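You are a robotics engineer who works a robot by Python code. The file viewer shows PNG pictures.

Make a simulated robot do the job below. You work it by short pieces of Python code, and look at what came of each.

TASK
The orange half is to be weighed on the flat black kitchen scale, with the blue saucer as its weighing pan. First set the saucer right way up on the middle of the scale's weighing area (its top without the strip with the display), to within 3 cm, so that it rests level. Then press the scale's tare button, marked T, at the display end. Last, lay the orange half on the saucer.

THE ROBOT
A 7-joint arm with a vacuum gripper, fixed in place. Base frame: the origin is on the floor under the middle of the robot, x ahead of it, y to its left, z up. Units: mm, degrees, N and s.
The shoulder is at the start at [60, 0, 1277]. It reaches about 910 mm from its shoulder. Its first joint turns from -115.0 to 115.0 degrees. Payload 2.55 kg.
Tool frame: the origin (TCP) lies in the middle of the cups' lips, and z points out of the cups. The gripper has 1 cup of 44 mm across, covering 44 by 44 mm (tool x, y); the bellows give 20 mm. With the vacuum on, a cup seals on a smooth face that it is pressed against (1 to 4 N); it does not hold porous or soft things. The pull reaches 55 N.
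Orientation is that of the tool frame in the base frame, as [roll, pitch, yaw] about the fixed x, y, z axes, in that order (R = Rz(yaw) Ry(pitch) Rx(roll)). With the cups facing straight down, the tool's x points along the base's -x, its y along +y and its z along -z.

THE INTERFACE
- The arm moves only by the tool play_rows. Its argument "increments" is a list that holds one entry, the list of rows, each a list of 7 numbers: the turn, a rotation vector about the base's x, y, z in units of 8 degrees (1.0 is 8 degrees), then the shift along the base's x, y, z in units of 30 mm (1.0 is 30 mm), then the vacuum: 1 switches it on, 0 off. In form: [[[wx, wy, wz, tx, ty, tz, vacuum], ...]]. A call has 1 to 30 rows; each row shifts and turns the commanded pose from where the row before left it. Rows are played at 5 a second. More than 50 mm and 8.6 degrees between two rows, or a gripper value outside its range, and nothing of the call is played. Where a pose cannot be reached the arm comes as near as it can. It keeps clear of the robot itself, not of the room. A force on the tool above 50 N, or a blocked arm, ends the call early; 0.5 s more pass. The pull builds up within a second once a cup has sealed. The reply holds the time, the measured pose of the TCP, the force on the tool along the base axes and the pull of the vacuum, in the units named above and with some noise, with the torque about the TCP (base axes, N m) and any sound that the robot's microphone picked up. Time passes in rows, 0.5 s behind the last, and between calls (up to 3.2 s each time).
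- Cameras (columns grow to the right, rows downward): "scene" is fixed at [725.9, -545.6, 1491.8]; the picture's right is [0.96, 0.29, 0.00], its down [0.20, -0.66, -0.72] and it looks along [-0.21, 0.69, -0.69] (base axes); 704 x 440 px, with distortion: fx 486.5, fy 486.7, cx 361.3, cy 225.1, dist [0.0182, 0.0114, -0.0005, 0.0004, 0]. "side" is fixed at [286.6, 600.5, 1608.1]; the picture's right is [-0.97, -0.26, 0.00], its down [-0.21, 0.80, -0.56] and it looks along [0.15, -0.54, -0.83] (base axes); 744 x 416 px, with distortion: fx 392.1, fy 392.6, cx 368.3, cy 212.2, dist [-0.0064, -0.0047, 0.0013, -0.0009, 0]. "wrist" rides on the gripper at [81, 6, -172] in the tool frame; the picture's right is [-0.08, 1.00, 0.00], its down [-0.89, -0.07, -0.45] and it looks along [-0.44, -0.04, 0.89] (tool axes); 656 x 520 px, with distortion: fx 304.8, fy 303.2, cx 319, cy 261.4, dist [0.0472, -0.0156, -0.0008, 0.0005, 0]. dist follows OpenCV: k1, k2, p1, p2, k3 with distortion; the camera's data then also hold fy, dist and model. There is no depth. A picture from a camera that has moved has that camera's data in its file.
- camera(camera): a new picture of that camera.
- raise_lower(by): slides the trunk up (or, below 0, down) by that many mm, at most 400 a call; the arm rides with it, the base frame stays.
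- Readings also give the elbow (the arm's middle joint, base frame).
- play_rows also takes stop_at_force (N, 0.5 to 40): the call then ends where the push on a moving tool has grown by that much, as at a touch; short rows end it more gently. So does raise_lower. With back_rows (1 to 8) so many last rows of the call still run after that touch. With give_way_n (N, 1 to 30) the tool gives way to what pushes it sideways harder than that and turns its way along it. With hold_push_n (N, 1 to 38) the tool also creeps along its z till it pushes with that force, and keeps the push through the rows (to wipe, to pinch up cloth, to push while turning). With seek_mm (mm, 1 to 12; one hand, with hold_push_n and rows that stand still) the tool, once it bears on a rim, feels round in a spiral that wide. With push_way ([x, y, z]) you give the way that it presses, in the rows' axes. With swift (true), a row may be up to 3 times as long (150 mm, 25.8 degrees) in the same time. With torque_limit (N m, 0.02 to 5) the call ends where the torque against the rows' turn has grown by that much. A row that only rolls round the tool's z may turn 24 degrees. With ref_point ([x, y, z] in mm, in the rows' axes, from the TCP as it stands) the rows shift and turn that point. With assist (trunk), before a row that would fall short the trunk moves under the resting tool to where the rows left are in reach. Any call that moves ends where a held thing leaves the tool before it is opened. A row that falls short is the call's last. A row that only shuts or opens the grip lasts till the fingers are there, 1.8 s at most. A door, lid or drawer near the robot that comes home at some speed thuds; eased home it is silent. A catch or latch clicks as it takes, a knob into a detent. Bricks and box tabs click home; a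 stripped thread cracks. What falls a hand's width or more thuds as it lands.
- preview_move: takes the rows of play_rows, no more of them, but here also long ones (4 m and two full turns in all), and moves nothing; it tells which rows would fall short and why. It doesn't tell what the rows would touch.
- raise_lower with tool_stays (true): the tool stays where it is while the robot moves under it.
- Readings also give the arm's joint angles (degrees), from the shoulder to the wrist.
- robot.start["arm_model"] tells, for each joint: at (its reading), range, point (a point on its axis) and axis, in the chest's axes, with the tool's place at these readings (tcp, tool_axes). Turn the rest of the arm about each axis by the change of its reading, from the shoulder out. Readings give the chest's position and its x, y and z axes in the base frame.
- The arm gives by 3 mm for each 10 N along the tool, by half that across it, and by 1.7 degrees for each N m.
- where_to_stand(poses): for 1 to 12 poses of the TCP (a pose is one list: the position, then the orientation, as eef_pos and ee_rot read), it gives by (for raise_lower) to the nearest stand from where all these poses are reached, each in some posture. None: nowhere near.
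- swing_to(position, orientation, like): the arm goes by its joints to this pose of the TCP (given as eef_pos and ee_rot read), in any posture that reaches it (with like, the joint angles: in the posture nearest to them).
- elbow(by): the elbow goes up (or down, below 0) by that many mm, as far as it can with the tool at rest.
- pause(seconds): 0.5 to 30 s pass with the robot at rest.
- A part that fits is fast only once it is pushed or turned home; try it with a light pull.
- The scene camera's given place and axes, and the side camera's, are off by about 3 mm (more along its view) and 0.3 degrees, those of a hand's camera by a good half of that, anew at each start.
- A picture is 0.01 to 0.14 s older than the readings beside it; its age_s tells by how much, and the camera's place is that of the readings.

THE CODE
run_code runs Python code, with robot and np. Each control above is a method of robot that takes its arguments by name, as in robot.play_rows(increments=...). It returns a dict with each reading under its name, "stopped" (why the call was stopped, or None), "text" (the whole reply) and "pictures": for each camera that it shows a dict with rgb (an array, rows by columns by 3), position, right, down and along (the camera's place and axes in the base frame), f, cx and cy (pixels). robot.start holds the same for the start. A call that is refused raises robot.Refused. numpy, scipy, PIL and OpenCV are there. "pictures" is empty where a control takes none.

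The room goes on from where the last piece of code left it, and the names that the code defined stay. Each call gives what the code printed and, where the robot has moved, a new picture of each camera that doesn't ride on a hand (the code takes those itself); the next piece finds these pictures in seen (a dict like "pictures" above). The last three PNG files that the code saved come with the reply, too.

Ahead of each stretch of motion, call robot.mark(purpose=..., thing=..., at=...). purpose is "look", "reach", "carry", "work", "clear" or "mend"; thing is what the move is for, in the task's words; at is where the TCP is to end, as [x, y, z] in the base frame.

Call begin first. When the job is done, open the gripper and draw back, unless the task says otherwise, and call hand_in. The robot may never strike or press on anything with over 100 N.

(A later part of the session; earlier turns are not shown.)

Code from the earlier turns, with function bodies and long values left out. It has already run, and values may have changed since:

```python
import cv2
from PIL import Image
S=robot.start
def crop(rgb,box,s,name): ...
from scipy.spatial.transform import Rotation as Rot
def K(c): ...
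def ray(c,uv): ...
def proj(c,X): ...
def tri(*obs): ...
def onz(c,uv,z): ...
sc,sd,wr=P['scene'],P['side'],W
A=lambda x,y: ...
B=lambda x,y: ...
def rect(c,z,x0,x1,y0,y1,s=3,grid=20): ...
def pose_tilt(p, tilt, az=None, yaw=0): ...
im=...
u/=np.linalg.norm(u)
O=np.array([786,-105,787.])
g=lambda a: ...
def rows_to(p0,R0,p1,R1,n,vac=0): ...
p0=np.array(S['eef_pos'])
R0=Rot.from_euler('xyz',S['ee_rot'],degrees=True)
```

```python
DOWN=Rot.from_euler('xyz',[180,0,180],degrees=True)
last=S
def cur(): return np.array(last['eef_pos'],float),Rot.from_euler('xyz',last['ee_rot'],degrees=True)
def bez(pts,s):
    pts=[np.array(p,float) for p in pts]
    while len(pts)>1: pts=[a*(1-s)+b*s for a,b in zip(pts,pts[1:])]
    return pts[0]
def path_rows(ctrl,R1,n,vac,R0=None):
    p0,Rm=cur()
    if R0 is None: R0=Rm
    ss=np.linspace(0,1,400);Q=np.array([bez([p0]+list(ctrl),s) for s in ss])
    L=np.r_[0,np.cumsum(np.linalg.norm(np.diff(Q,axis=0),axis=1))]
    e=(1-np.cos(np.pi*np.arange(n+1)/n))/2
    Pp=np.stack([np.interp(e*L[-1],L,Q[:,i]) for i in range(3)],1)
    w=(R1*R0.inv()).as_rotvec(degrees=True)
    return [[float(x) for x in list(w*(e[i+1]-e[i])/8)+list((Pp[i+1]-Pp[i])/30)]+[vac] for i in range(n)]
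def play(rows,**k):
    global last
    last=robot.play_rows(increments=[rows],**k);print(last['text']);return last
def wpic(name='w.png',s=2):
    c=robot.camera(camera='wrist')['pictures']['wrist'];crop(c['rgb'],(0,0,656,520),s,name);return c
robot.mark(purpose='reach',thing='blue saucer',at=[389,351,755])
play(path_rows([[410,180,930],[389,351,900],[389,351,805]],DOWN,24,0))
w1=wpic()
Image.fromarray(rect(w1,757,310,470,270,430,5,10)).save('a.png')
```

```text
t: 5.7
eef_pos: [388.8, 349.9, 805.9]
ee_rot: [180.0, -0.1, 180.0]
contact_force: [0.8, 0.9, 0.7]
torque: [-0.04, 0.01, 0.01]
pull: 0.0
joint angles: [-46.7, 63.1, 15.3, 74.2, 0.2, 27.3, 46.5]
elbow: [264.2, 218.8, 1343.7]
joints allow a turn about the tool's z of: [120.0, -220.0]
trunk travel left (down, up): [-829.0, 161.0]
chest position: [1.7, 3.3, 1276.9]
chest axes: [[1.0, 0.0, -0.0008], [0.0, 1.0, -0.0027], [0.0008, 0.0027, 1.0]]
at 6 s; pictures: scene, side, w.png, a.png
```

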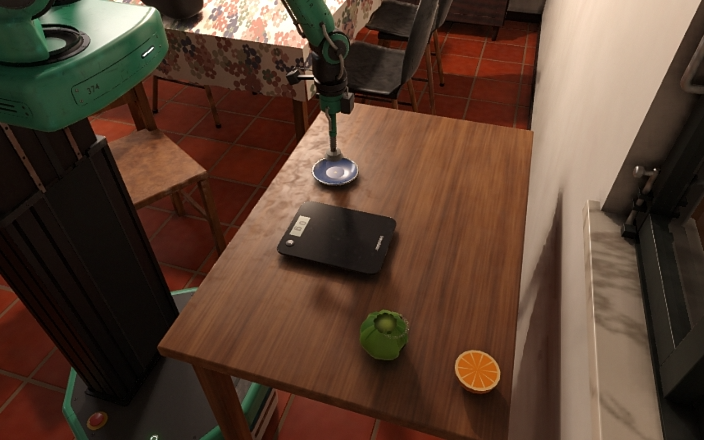

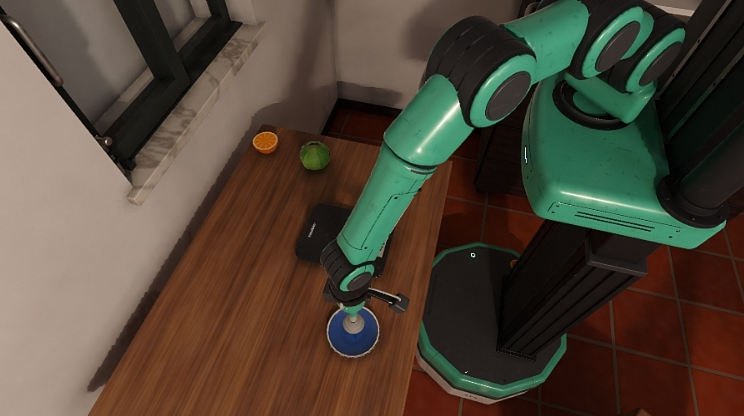

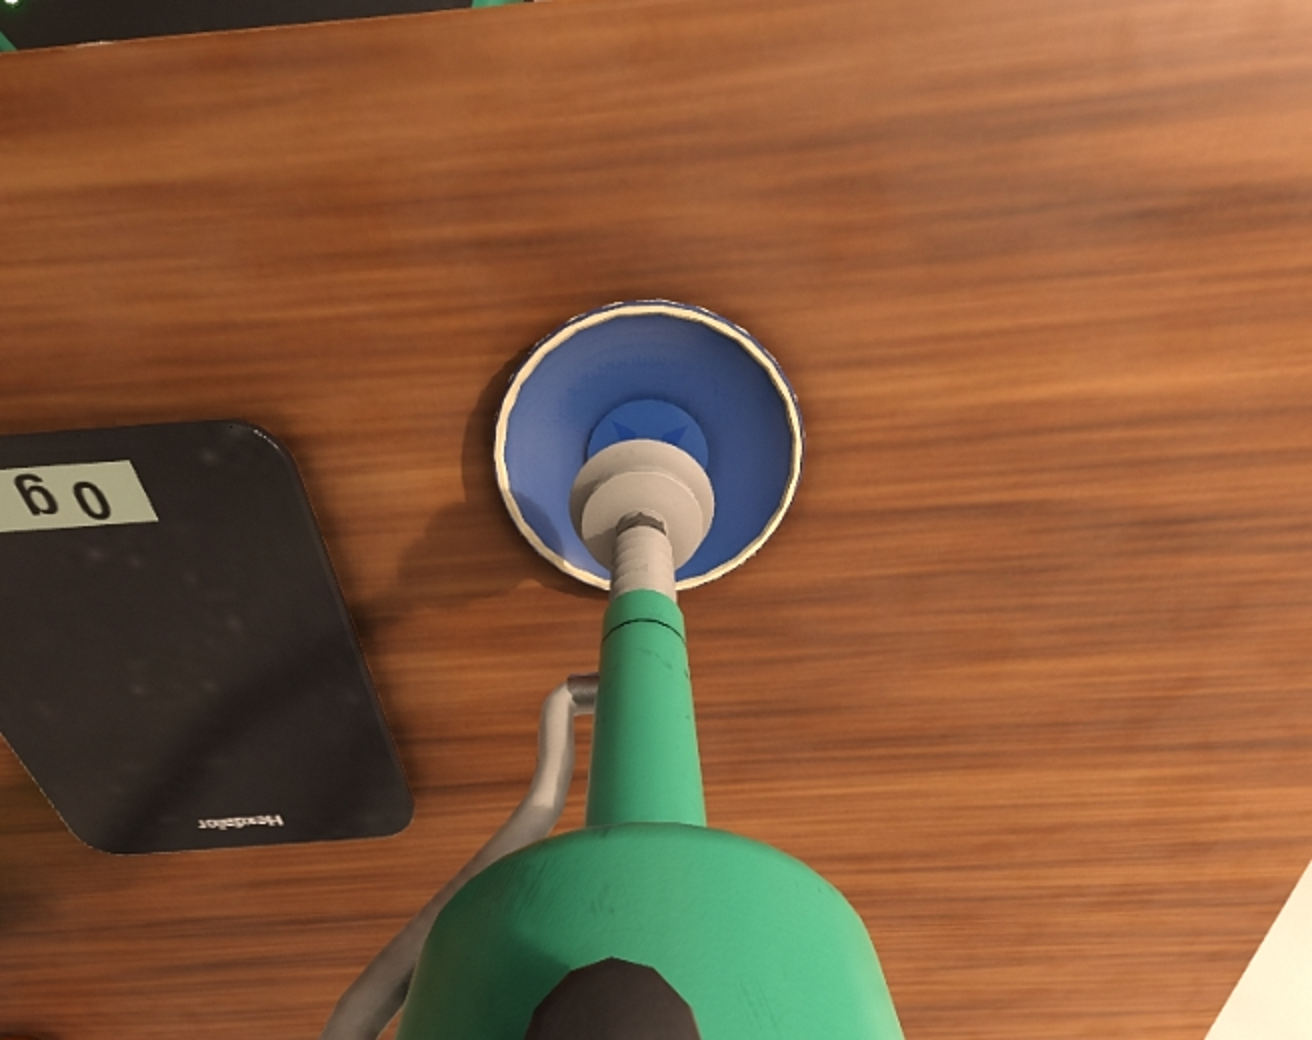

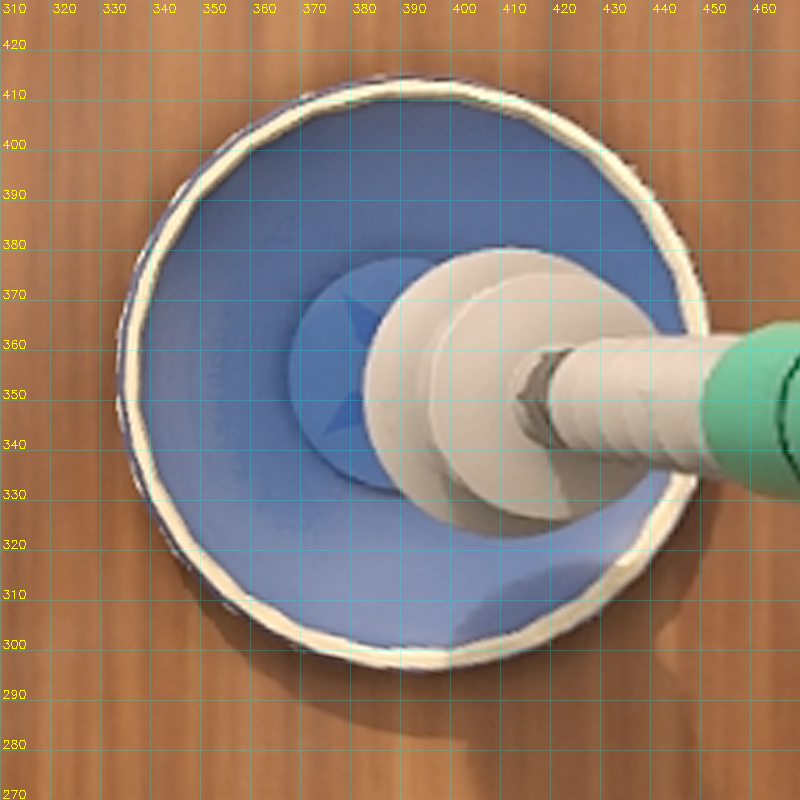

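```python
p,R=cur()
rows=rows_to(p,DOWN,[390,351,770],DOWN,6,0)+rows_to(np.array([390,351,770.]),DOWN,[390,351,748],DOWN,8,1)
play(rows,stop_at_force=4)
w2=wpic()
```

```text
t: 8.6
eef_pos: [386.5, 352.0, 761.3]
ee_rot: [-180.0, 0.3, 179.9]
contact_force: [0.9, -0.6, -1.1]
torque: [-0.03, 0.01, -0.02]
pull: 55.1
joint angles: [-47.0, 71.3, 14.9, 67.4, -0.4, 26.2, 47.4]
elbow: [269.8, 223.1, 1304.2]
joints allow a turn about the tool's z of: [120.0, -220.0]
trunk travel left (down, up): [-829.0, 161.0]
chest position: [-2.8, 0.9, 1277.1]
chest axes: [[1.0, 0.0, 0.0017], [0.0, 1.0, -0.0005], [-0.0017, 0.0005, 1.0]]
stopped in row 11: the force on the tool changed by as much as was asked; the commanded pose now lies on the row's line, as far along as the tool got
at 9 s; pictures: scene, side, w.png
```

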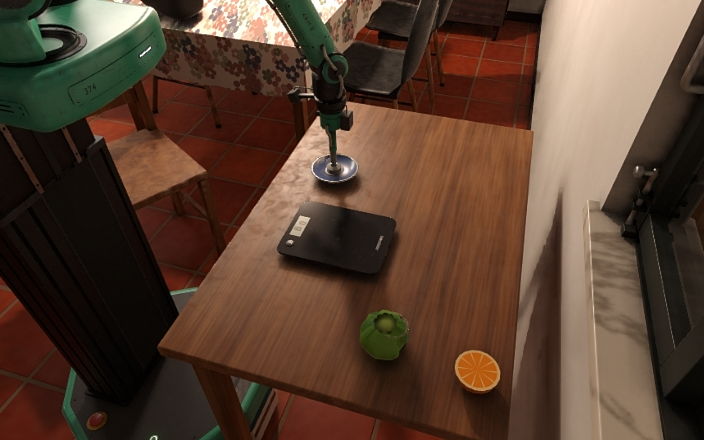

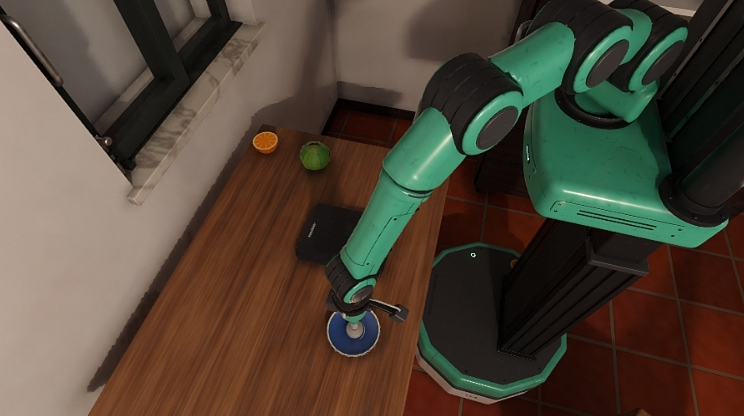

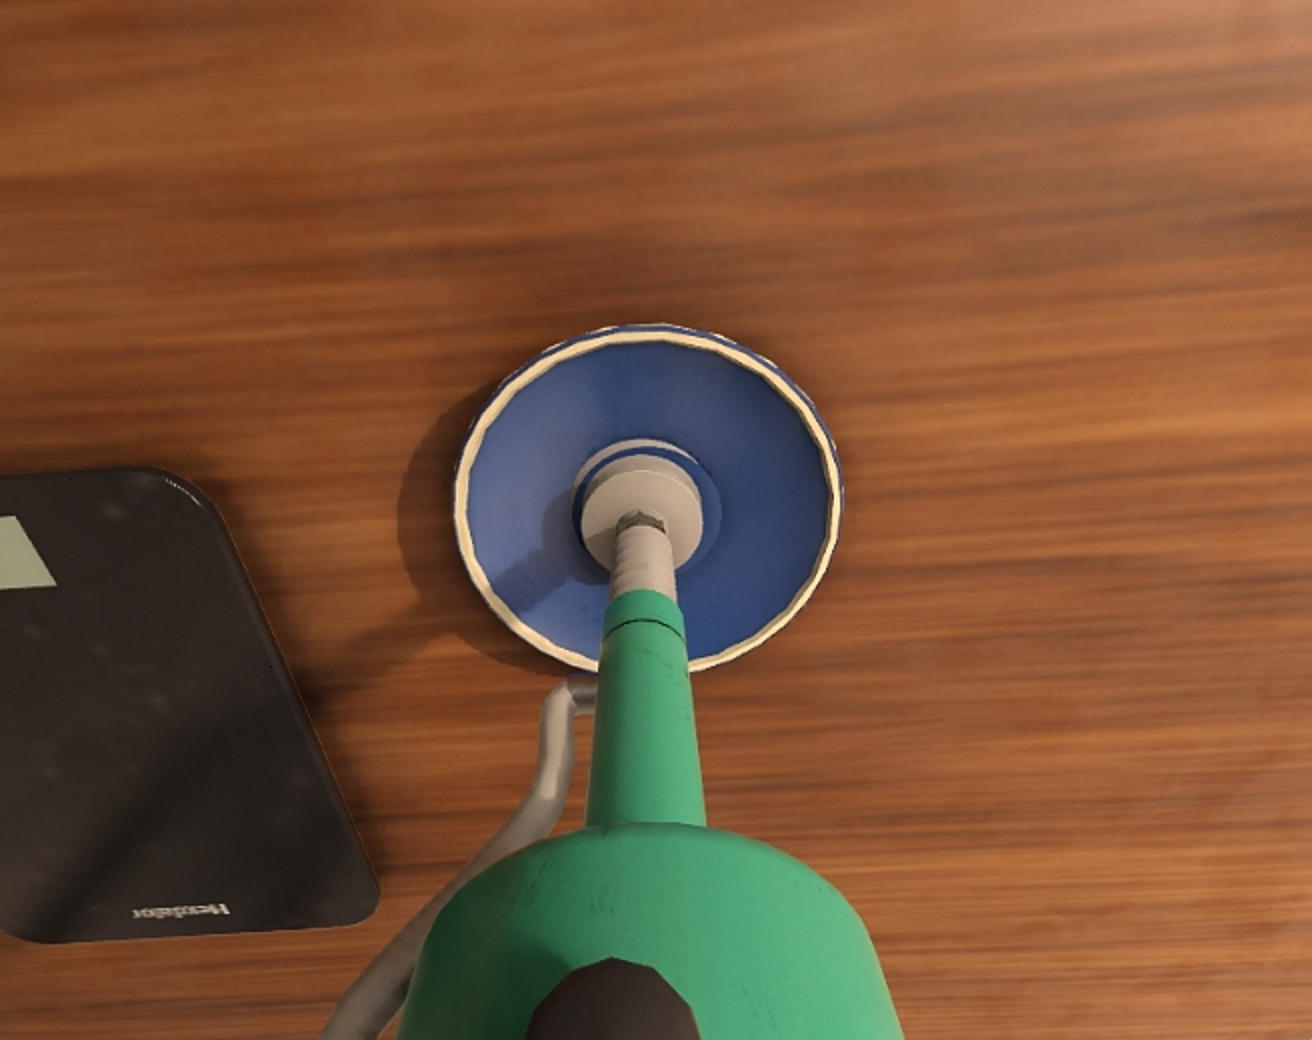

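```python
robot.mark(purpose='carry',thing='blue saucer',at=[492,136,775])
play(path_rows([[388,352,860],[492,136,870],[492,136,792]],DOWN,16,1,R0=DOWN))
w3=wpic()
```

```text
t: 12.9
eef_pos: [495.1, 135.9, 793.0]
ee_rot: [-179.9, 0.0, -180.0]
contact_force: [0.2, 0.2, -0.4]
torque: [-0.03, -0.02, -0.02]
pull: 54.1
joint angles: [-17.2, 61.8, 19.0, 76.1, -0.1, 23.3, 17.3]
elbow: [347.4, 90.0, 1338.7]
joints allow a turn about the tool's z of: [150.0, -190.0]
trunk travel left (down, up): [-829.0, 161.0]
chest position: [-3.3, 1.3, 1277.1]
chest axes: [[1.0, 0.0, 0.0021], [0.0, 1.0, -0.0008], [-0.0021, 0.0008, 1.0]]
at 13 s; pictures: scene, side, w.png
```

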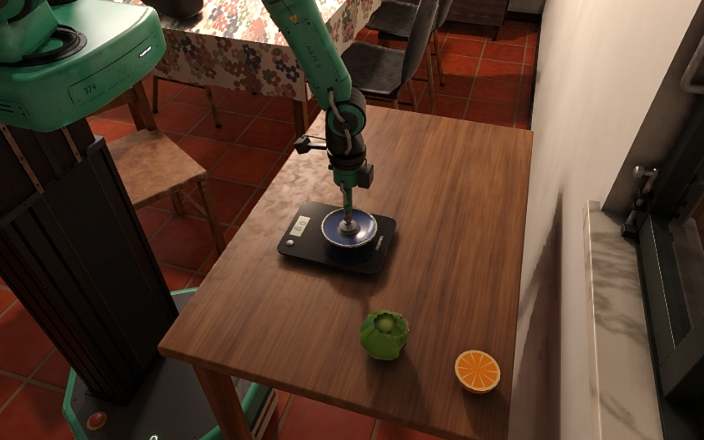

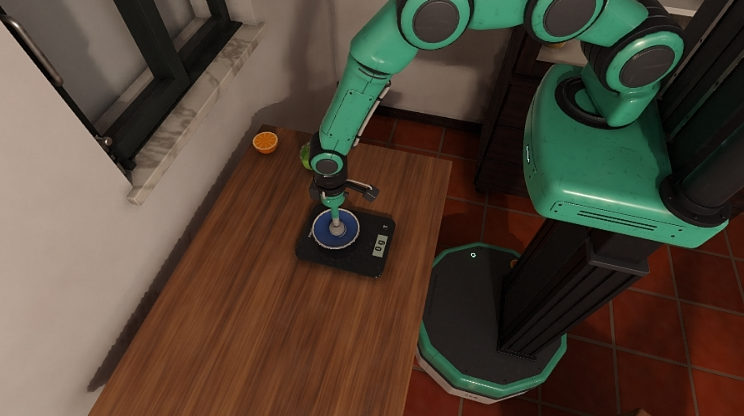

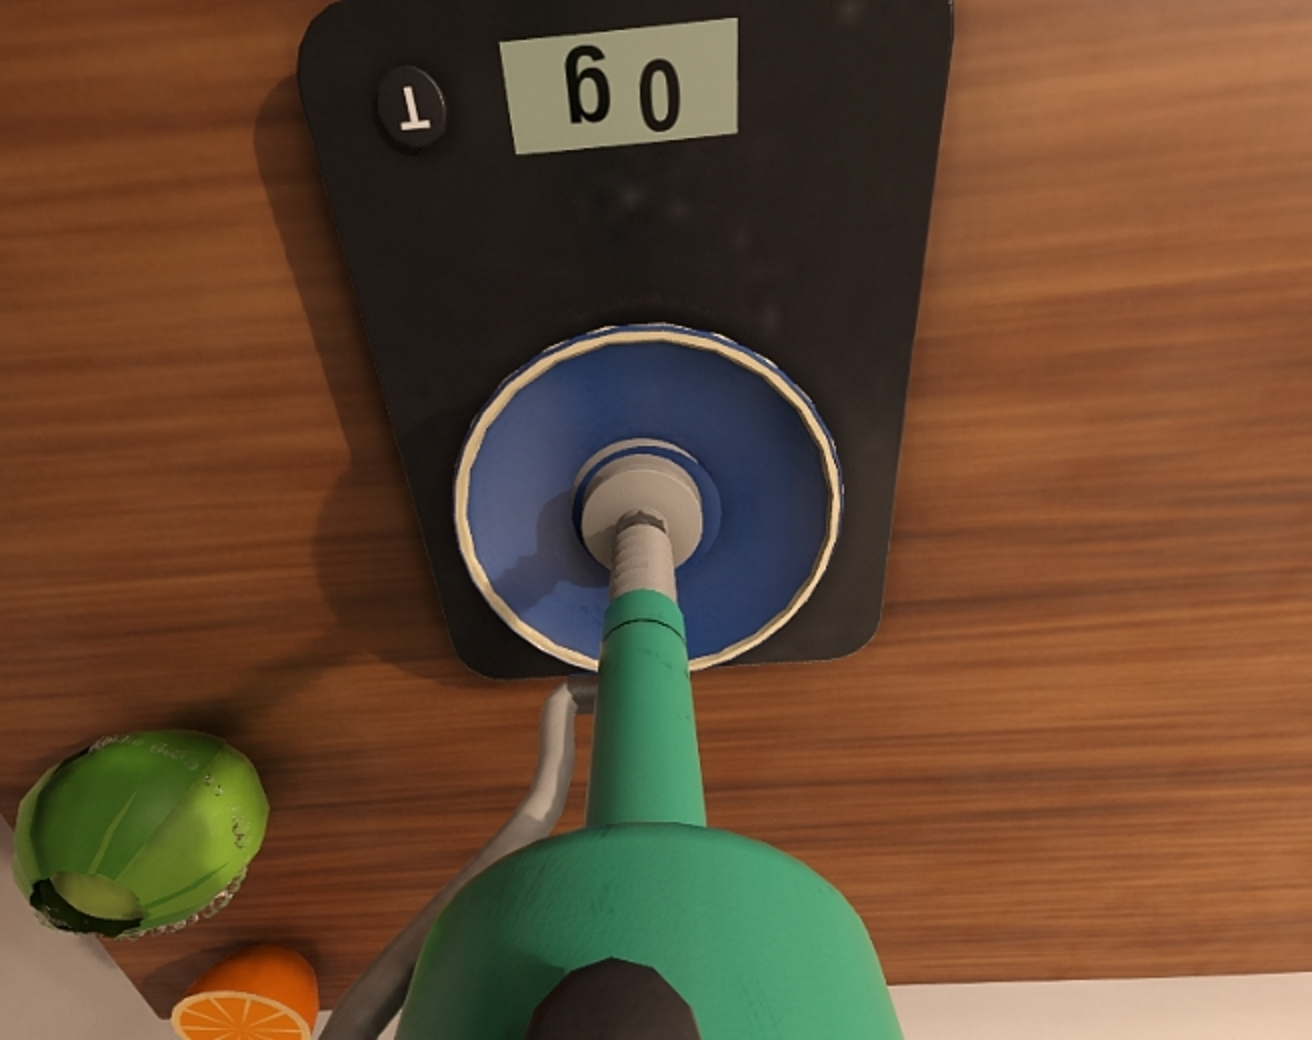

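```python
Image.fromarray(rect(w3,769.5,340,600,30,240,4,10)).save('a.png')
p,R=cur()
rows=rows_to(p,DOWN,[491,135,783],DOWN,3,1)+[[0,0,0,0,0,-2/30,1]]*9
play(rows,stop_at_force=3)
w4=wpic()
```

```text
t: 15.4
eef_pos: [489.8, 136.0, 772.5]
ee_rot: [-179.9, 0.0, -180.0]
contact_force: [0.1, -0.7, -0.9]
torque: [-0.02, -0.01, 0.0]
pull: 55.1
joint angles: [-17.4, 64.7, 19.3, 74.1, -0.1, 22.0, 17.4]
elbow: [348.3, 90.5, 1323.4]
joints allow a turn about the tool's z of: [150.0, -190.0]
trunk travel left (down, up): [-829.0, 161.0]
chest position: [-3.3, 1.3, 1277.0]
chest axes: [[1.0, 0.0, 0.0021], [0.0, 1.0, -0.0008], [-0.0021, 0.0008, 1.0]]
stopped in row 10: the force on the tool changed by as much as was asked; the commanded pose now lies on the row's line, as far along as the tool got
at 15 s; pictures: scene, side, a.png, w.png
```

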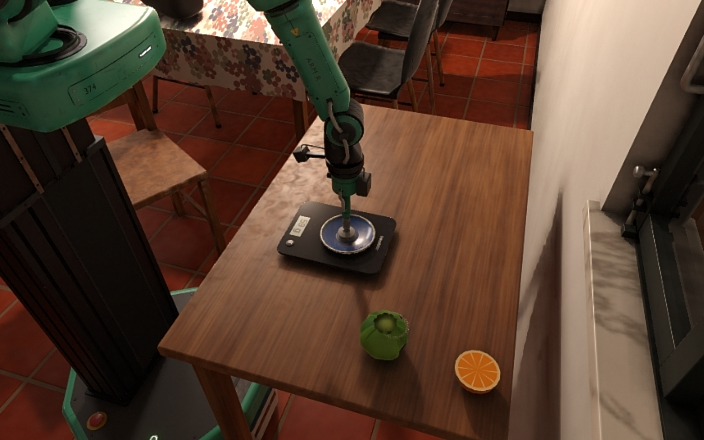

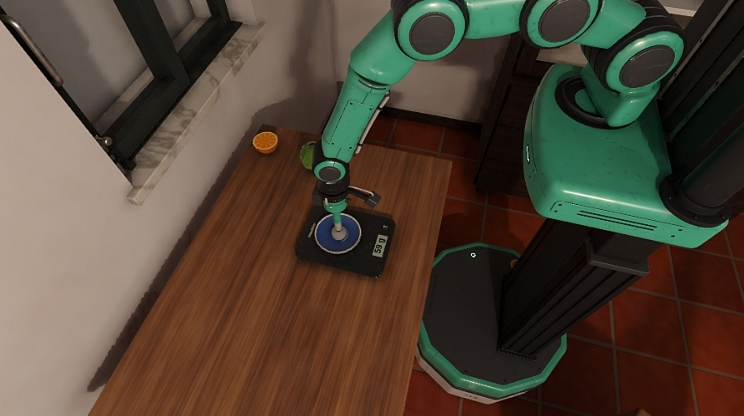

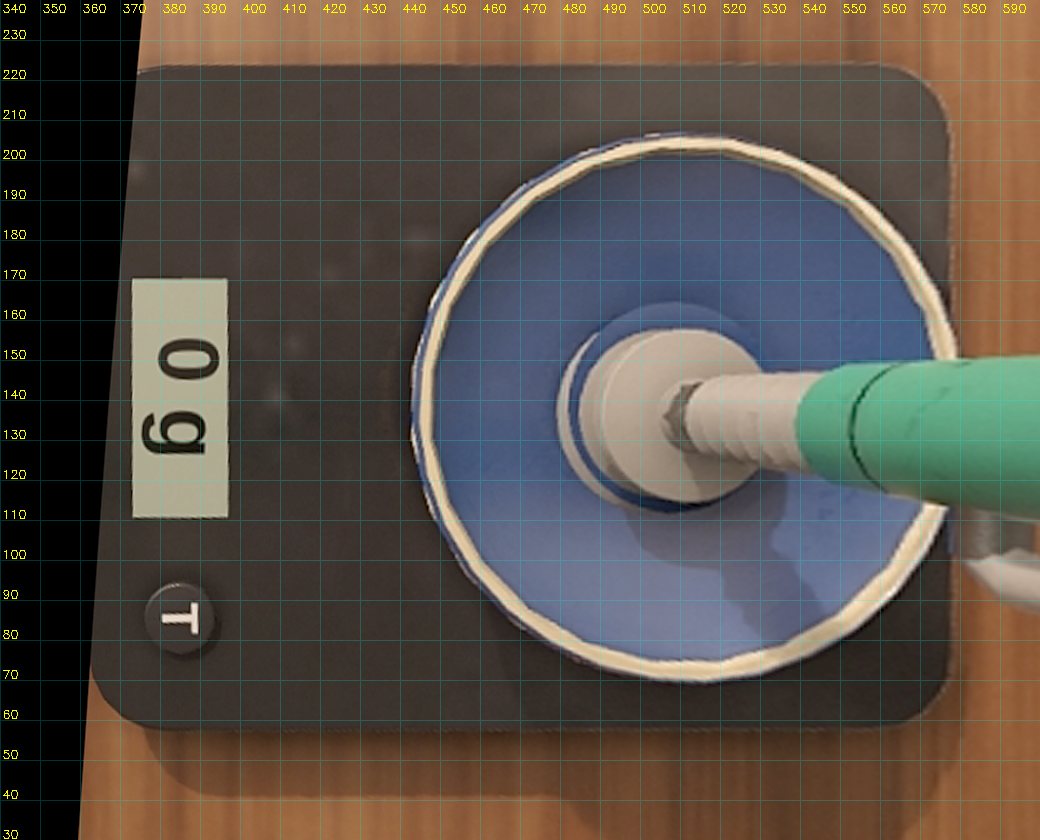

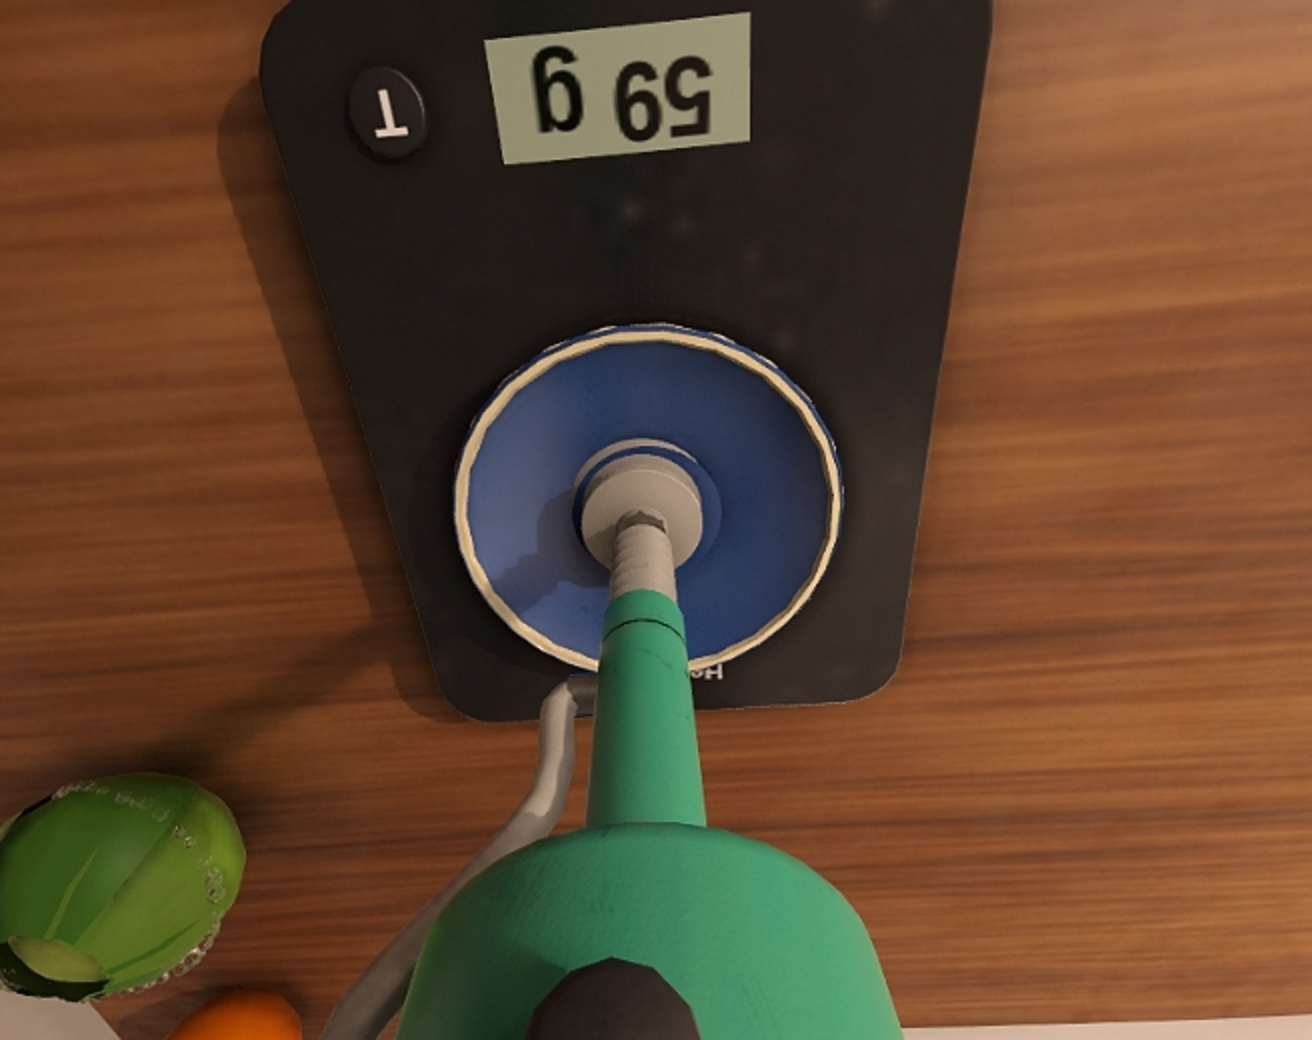

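```python
robot.mark(purpose='clear',thing='blue saucer',at=[490,136,795])
play([[0,0,0,0,0,0,0]]*3+[[0,0,0,0,0,d/30,0] for d in (3,7,12)])
robot.mark(purpose='reach',thing='tare button',at=[383,82,790])
play(path_rows([[470,126,830],[383,82,835],[383,82,790]],DOWN,10,0,R0=DOWN))
w5=wpic()
```

```text
t: 17.9
eef_pos: [490.1, 135.3, 795.8]
ee_rot: [-179.8, 0.0, -180.0]
contact_force: [0.2, -0.2, -0.5]
torque: [0.01, 0.0, 0.0]
pull: 0.1
joint angles: [-17.4, 59.8, 19.9, 78.1, -0.2, 22.2, 17.6]
elbow: [341.9, 87.8, 1347.3]
joints allow a turn about the tool's z of: [150.0, -190.0]
trunk travel left (down, up): [-829.0, 161.0]
chest position: [1.9, 2.1, 1276.4]
chest axes: [[1.0, 0.0, -0.0013], [0.0, 1.0, -0.0017], [0.0013, 0.0017, 1.0]]
t: 20.3
eef_pos: [382.3, 81.1, 790.2]
ee_rot: [-179.8, 0.0, -180.0]
contact_force: [-0.2, 0.4, 0.3]
torque: [0.01, 0.02, 0.03]
pull: 0.1
joint angles: [-14.1, 47.8, 31.2, 97.7, -1.4, 3.2, 15.5]
elbow: [329.6, 69.0, 1377.4]
joints allow a turn about the tool's z of: [320.0, -350.0]
trunk travel left (down, up): [-829.0, 161.0]
chest position: [1.6, 1.9, 1276.4]
chest axes: [[1.0, 0.0, -0.001], [0.0, 1.0, -0.0016], [0.001, 0.0016, 1.0]]
at 20 s; pictures: scene, side, w.png
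```

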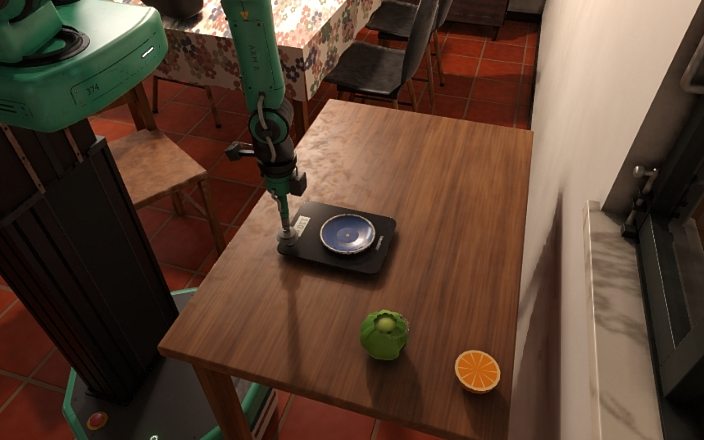

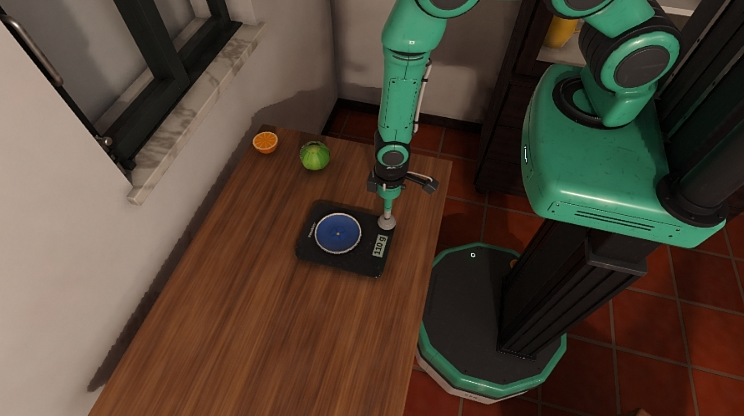

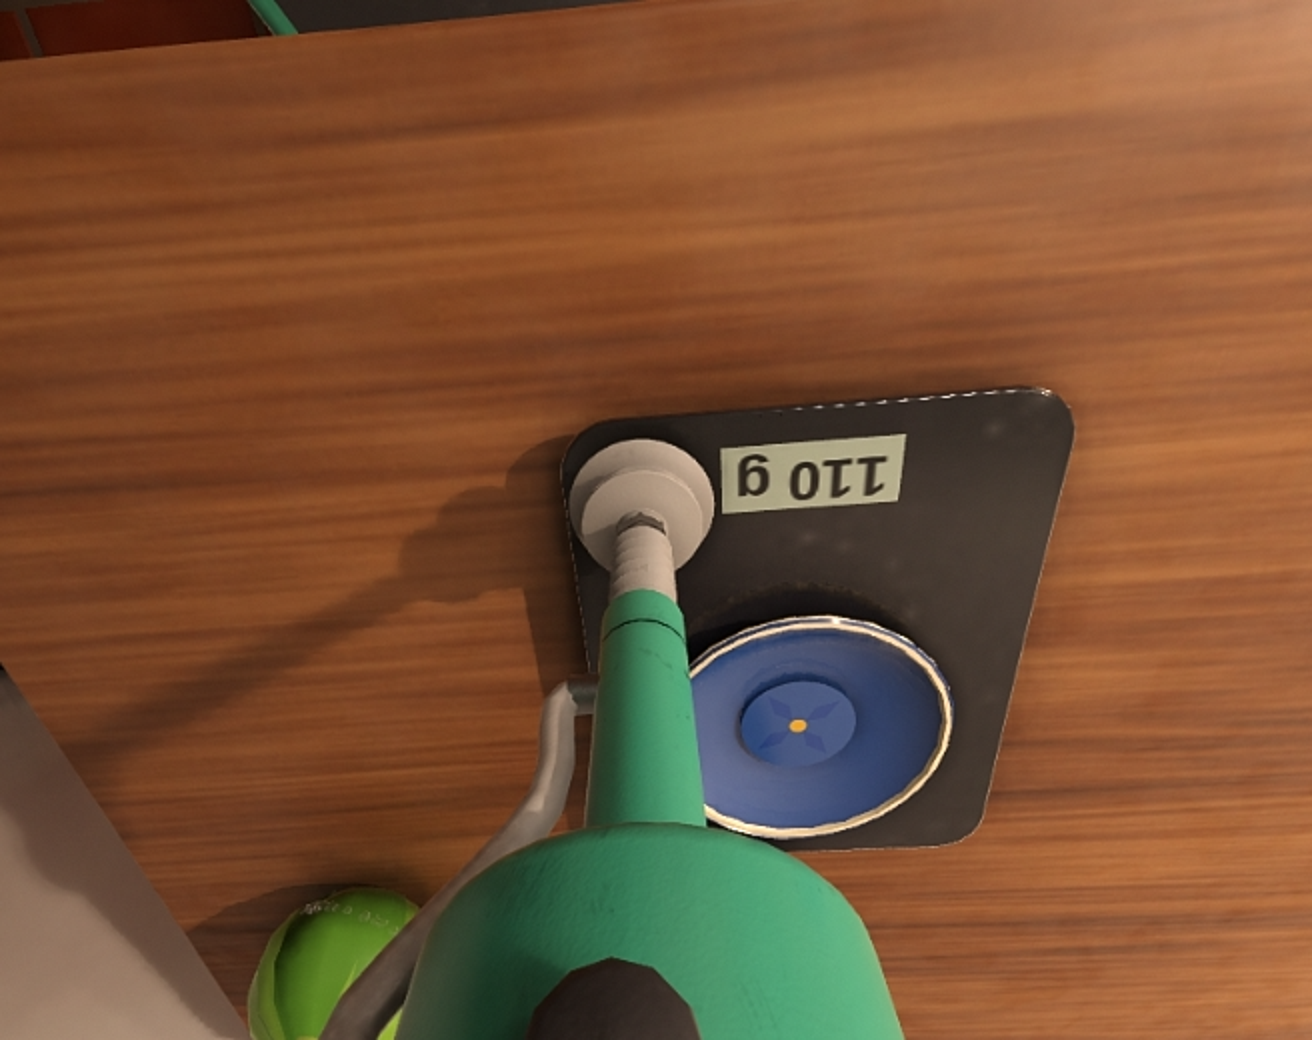

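```python
robot.mark(purpose='work',thing='tare button',at=[383,82,768])
rows=[[0,0,0,0.3/30,0.4/30,-4/30,0]]*3+[[0,0,0,0,0,-2/30,0]]*12+[[0,0,0,0,0,d/30,0] for d in (5,10,12)]
play(rows,stop_at_force=7,back_rows=3)
w6=wpic()
```

```text
t: 25.5
eef_pos: [384.1, 82.4, 780.2]
ee_rot: [-179.8, 0.0, -180.0]
contact_force: [0.7, -0.1, -0.9]
torque: [0.02, 0.0, -0.02]
pull: 0.1
joint angles: [-14.3, 49.7, 31.5, 95.6, -1.9, 3.1, 16.2]
elbow: [331.6, 70.4, 1364.2]
joints allow a turn about the tool's z of: [320.0, -350.0]
trunk travel left (down, up): [-829.0, 161.0]
chest position: [1.6, 1.8, 1276.4]
chest axes: [[1.0, 0.0, -0.001], [0.0, 1.0, -0.0015], [0.001, 0.0015, 1.0]]
at 25 s; pictures: scene, side, w.png
```

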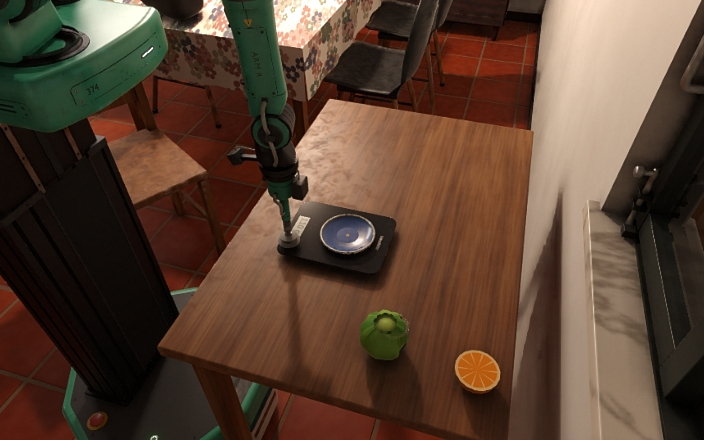

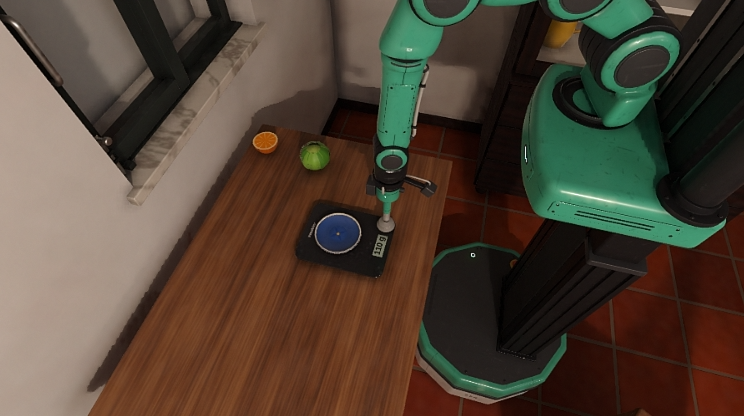

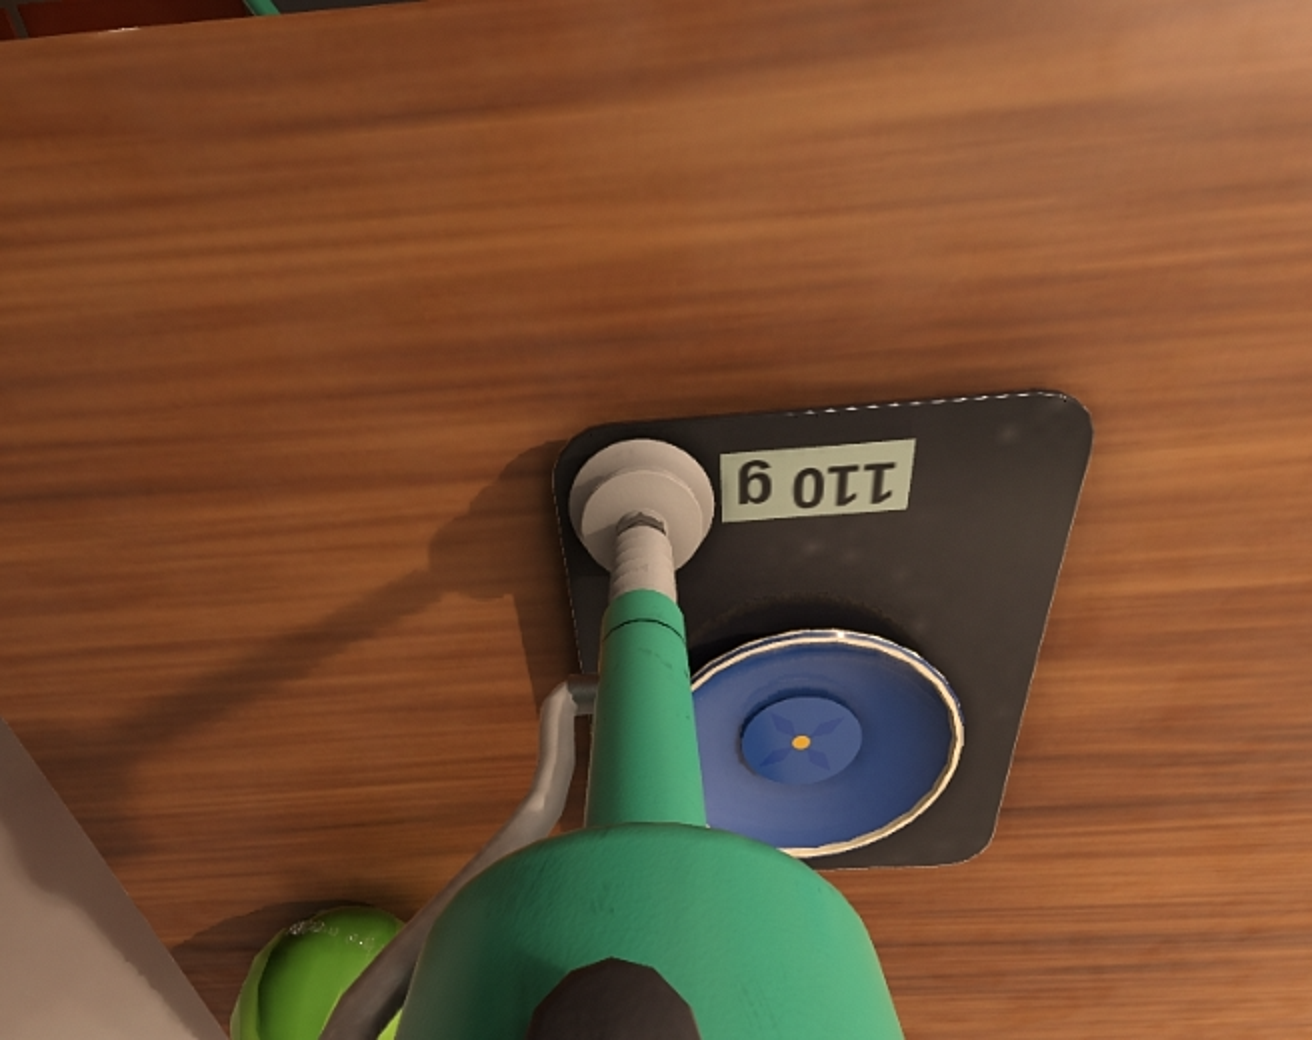

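```python
w6b=wpic('a.png',1)
robot.mark(purpose='work',thing='tare button',at=[383,82,749])
rows=[[0,0,0,-0.2/30,0,-5/30,0]]*4+[[0,0,0,0,0,-2/30,0]]*9
play(rows,stop_at_force=11)
w7=wpic()
```

```text
t: 28.8
eef_pos: [383.2, 83.3, 748.6]
ee_rot: [-179.9, 0.1, 179.9]
contact_force: [-0.4, -0.7, 6.7]
torque: [0.05, -0.02, -0.03]
pull: 0.1
joint angles: [-14.4, 55.2, 32.2, 90.8, -2.7, 1.6, 17.1]
elbow: [338.9, 71.7, 1338.5]
joints allow a turn about the tool's z of: [320.0, -350.0]
trunk travel left (down, up): [-829.0, 161.0]
chest position: [1.0, 1.4, 1275.9]
chest axes: [[1.0, 0.0, -0.0007], [0.0, 1.0, -0.0012], [0.0007, 0.0012, 1.0]]
stopped in row 13: the force on the tool changed by as much as was asked; the commanded pose now lies on the row's line, as far along as the tool got
at 29 s; pictures: scene, side, a.png, w.png
```

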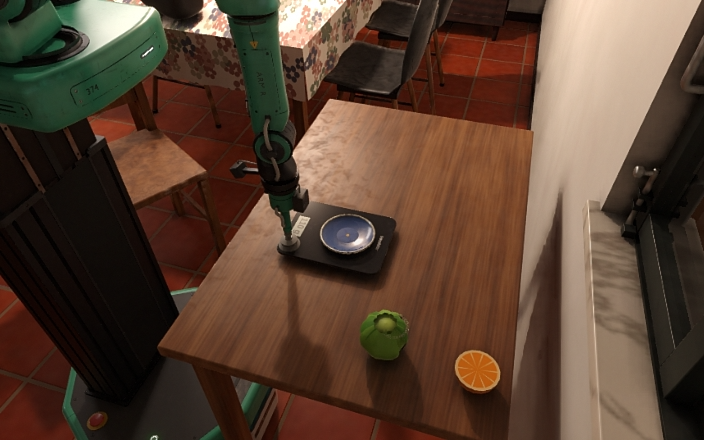

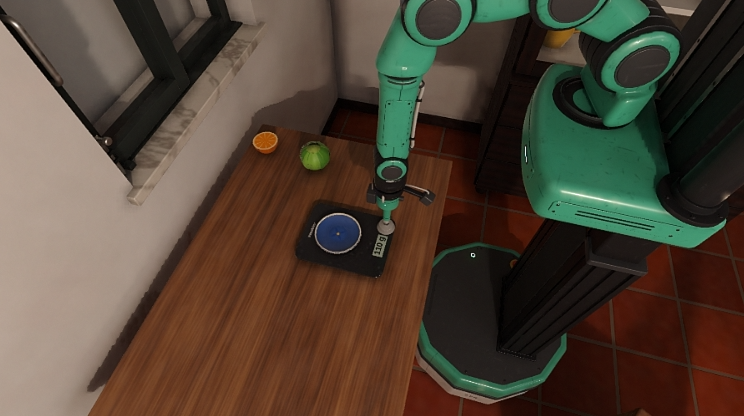

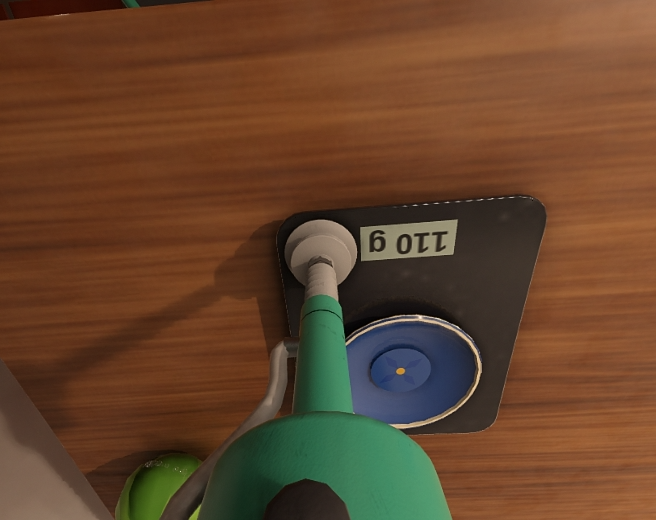

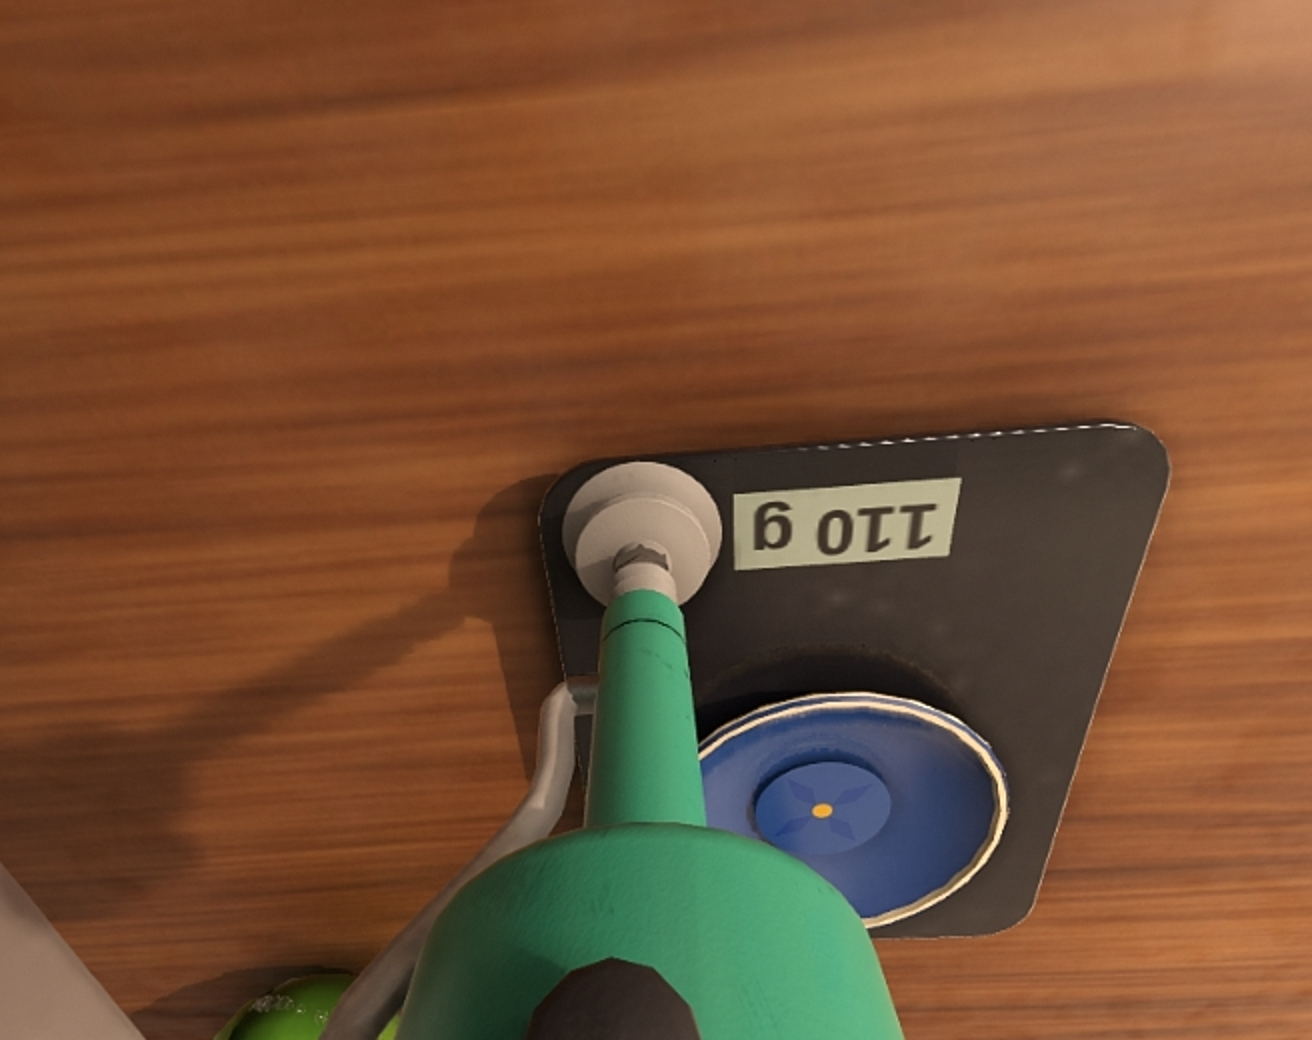

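```python
robot.mark(purpose='clear',thing='tare button',at=[383,83,781])
play([[0,0,0,0,0,d/30,0] for d in (5,10,11,7)])
w8=wpic()
```

```text
t: 29.9
eef_pos: [383.4, 84.5, 782.8]
ee_rot: [-179.8, 0.0, -180.0]
contact_force: [0.9, 0.6, -0.1]
torque: [-0.01, -0.01, 0.01]
pull: 0.2
joint angles: [-14.4, 49.1, 32.0, 95.7, -1.8, 3.1, 16.2]
elbow: [330.1, 67.0, 1368.6]
joints allow a turn about the tool's z of: [320.0, -350.0]
trunk travel left (down, up): [-829.0, 161.0]
chest position: [1.3, 1.7, 1275.9]
chest axes: [[1.0, 0.0, -0.0009], [0.0, 1.0, -0.0015], [0.0009, 0.0015, 1.0]]
at 30 s; pictures: scene, side, w.png
```

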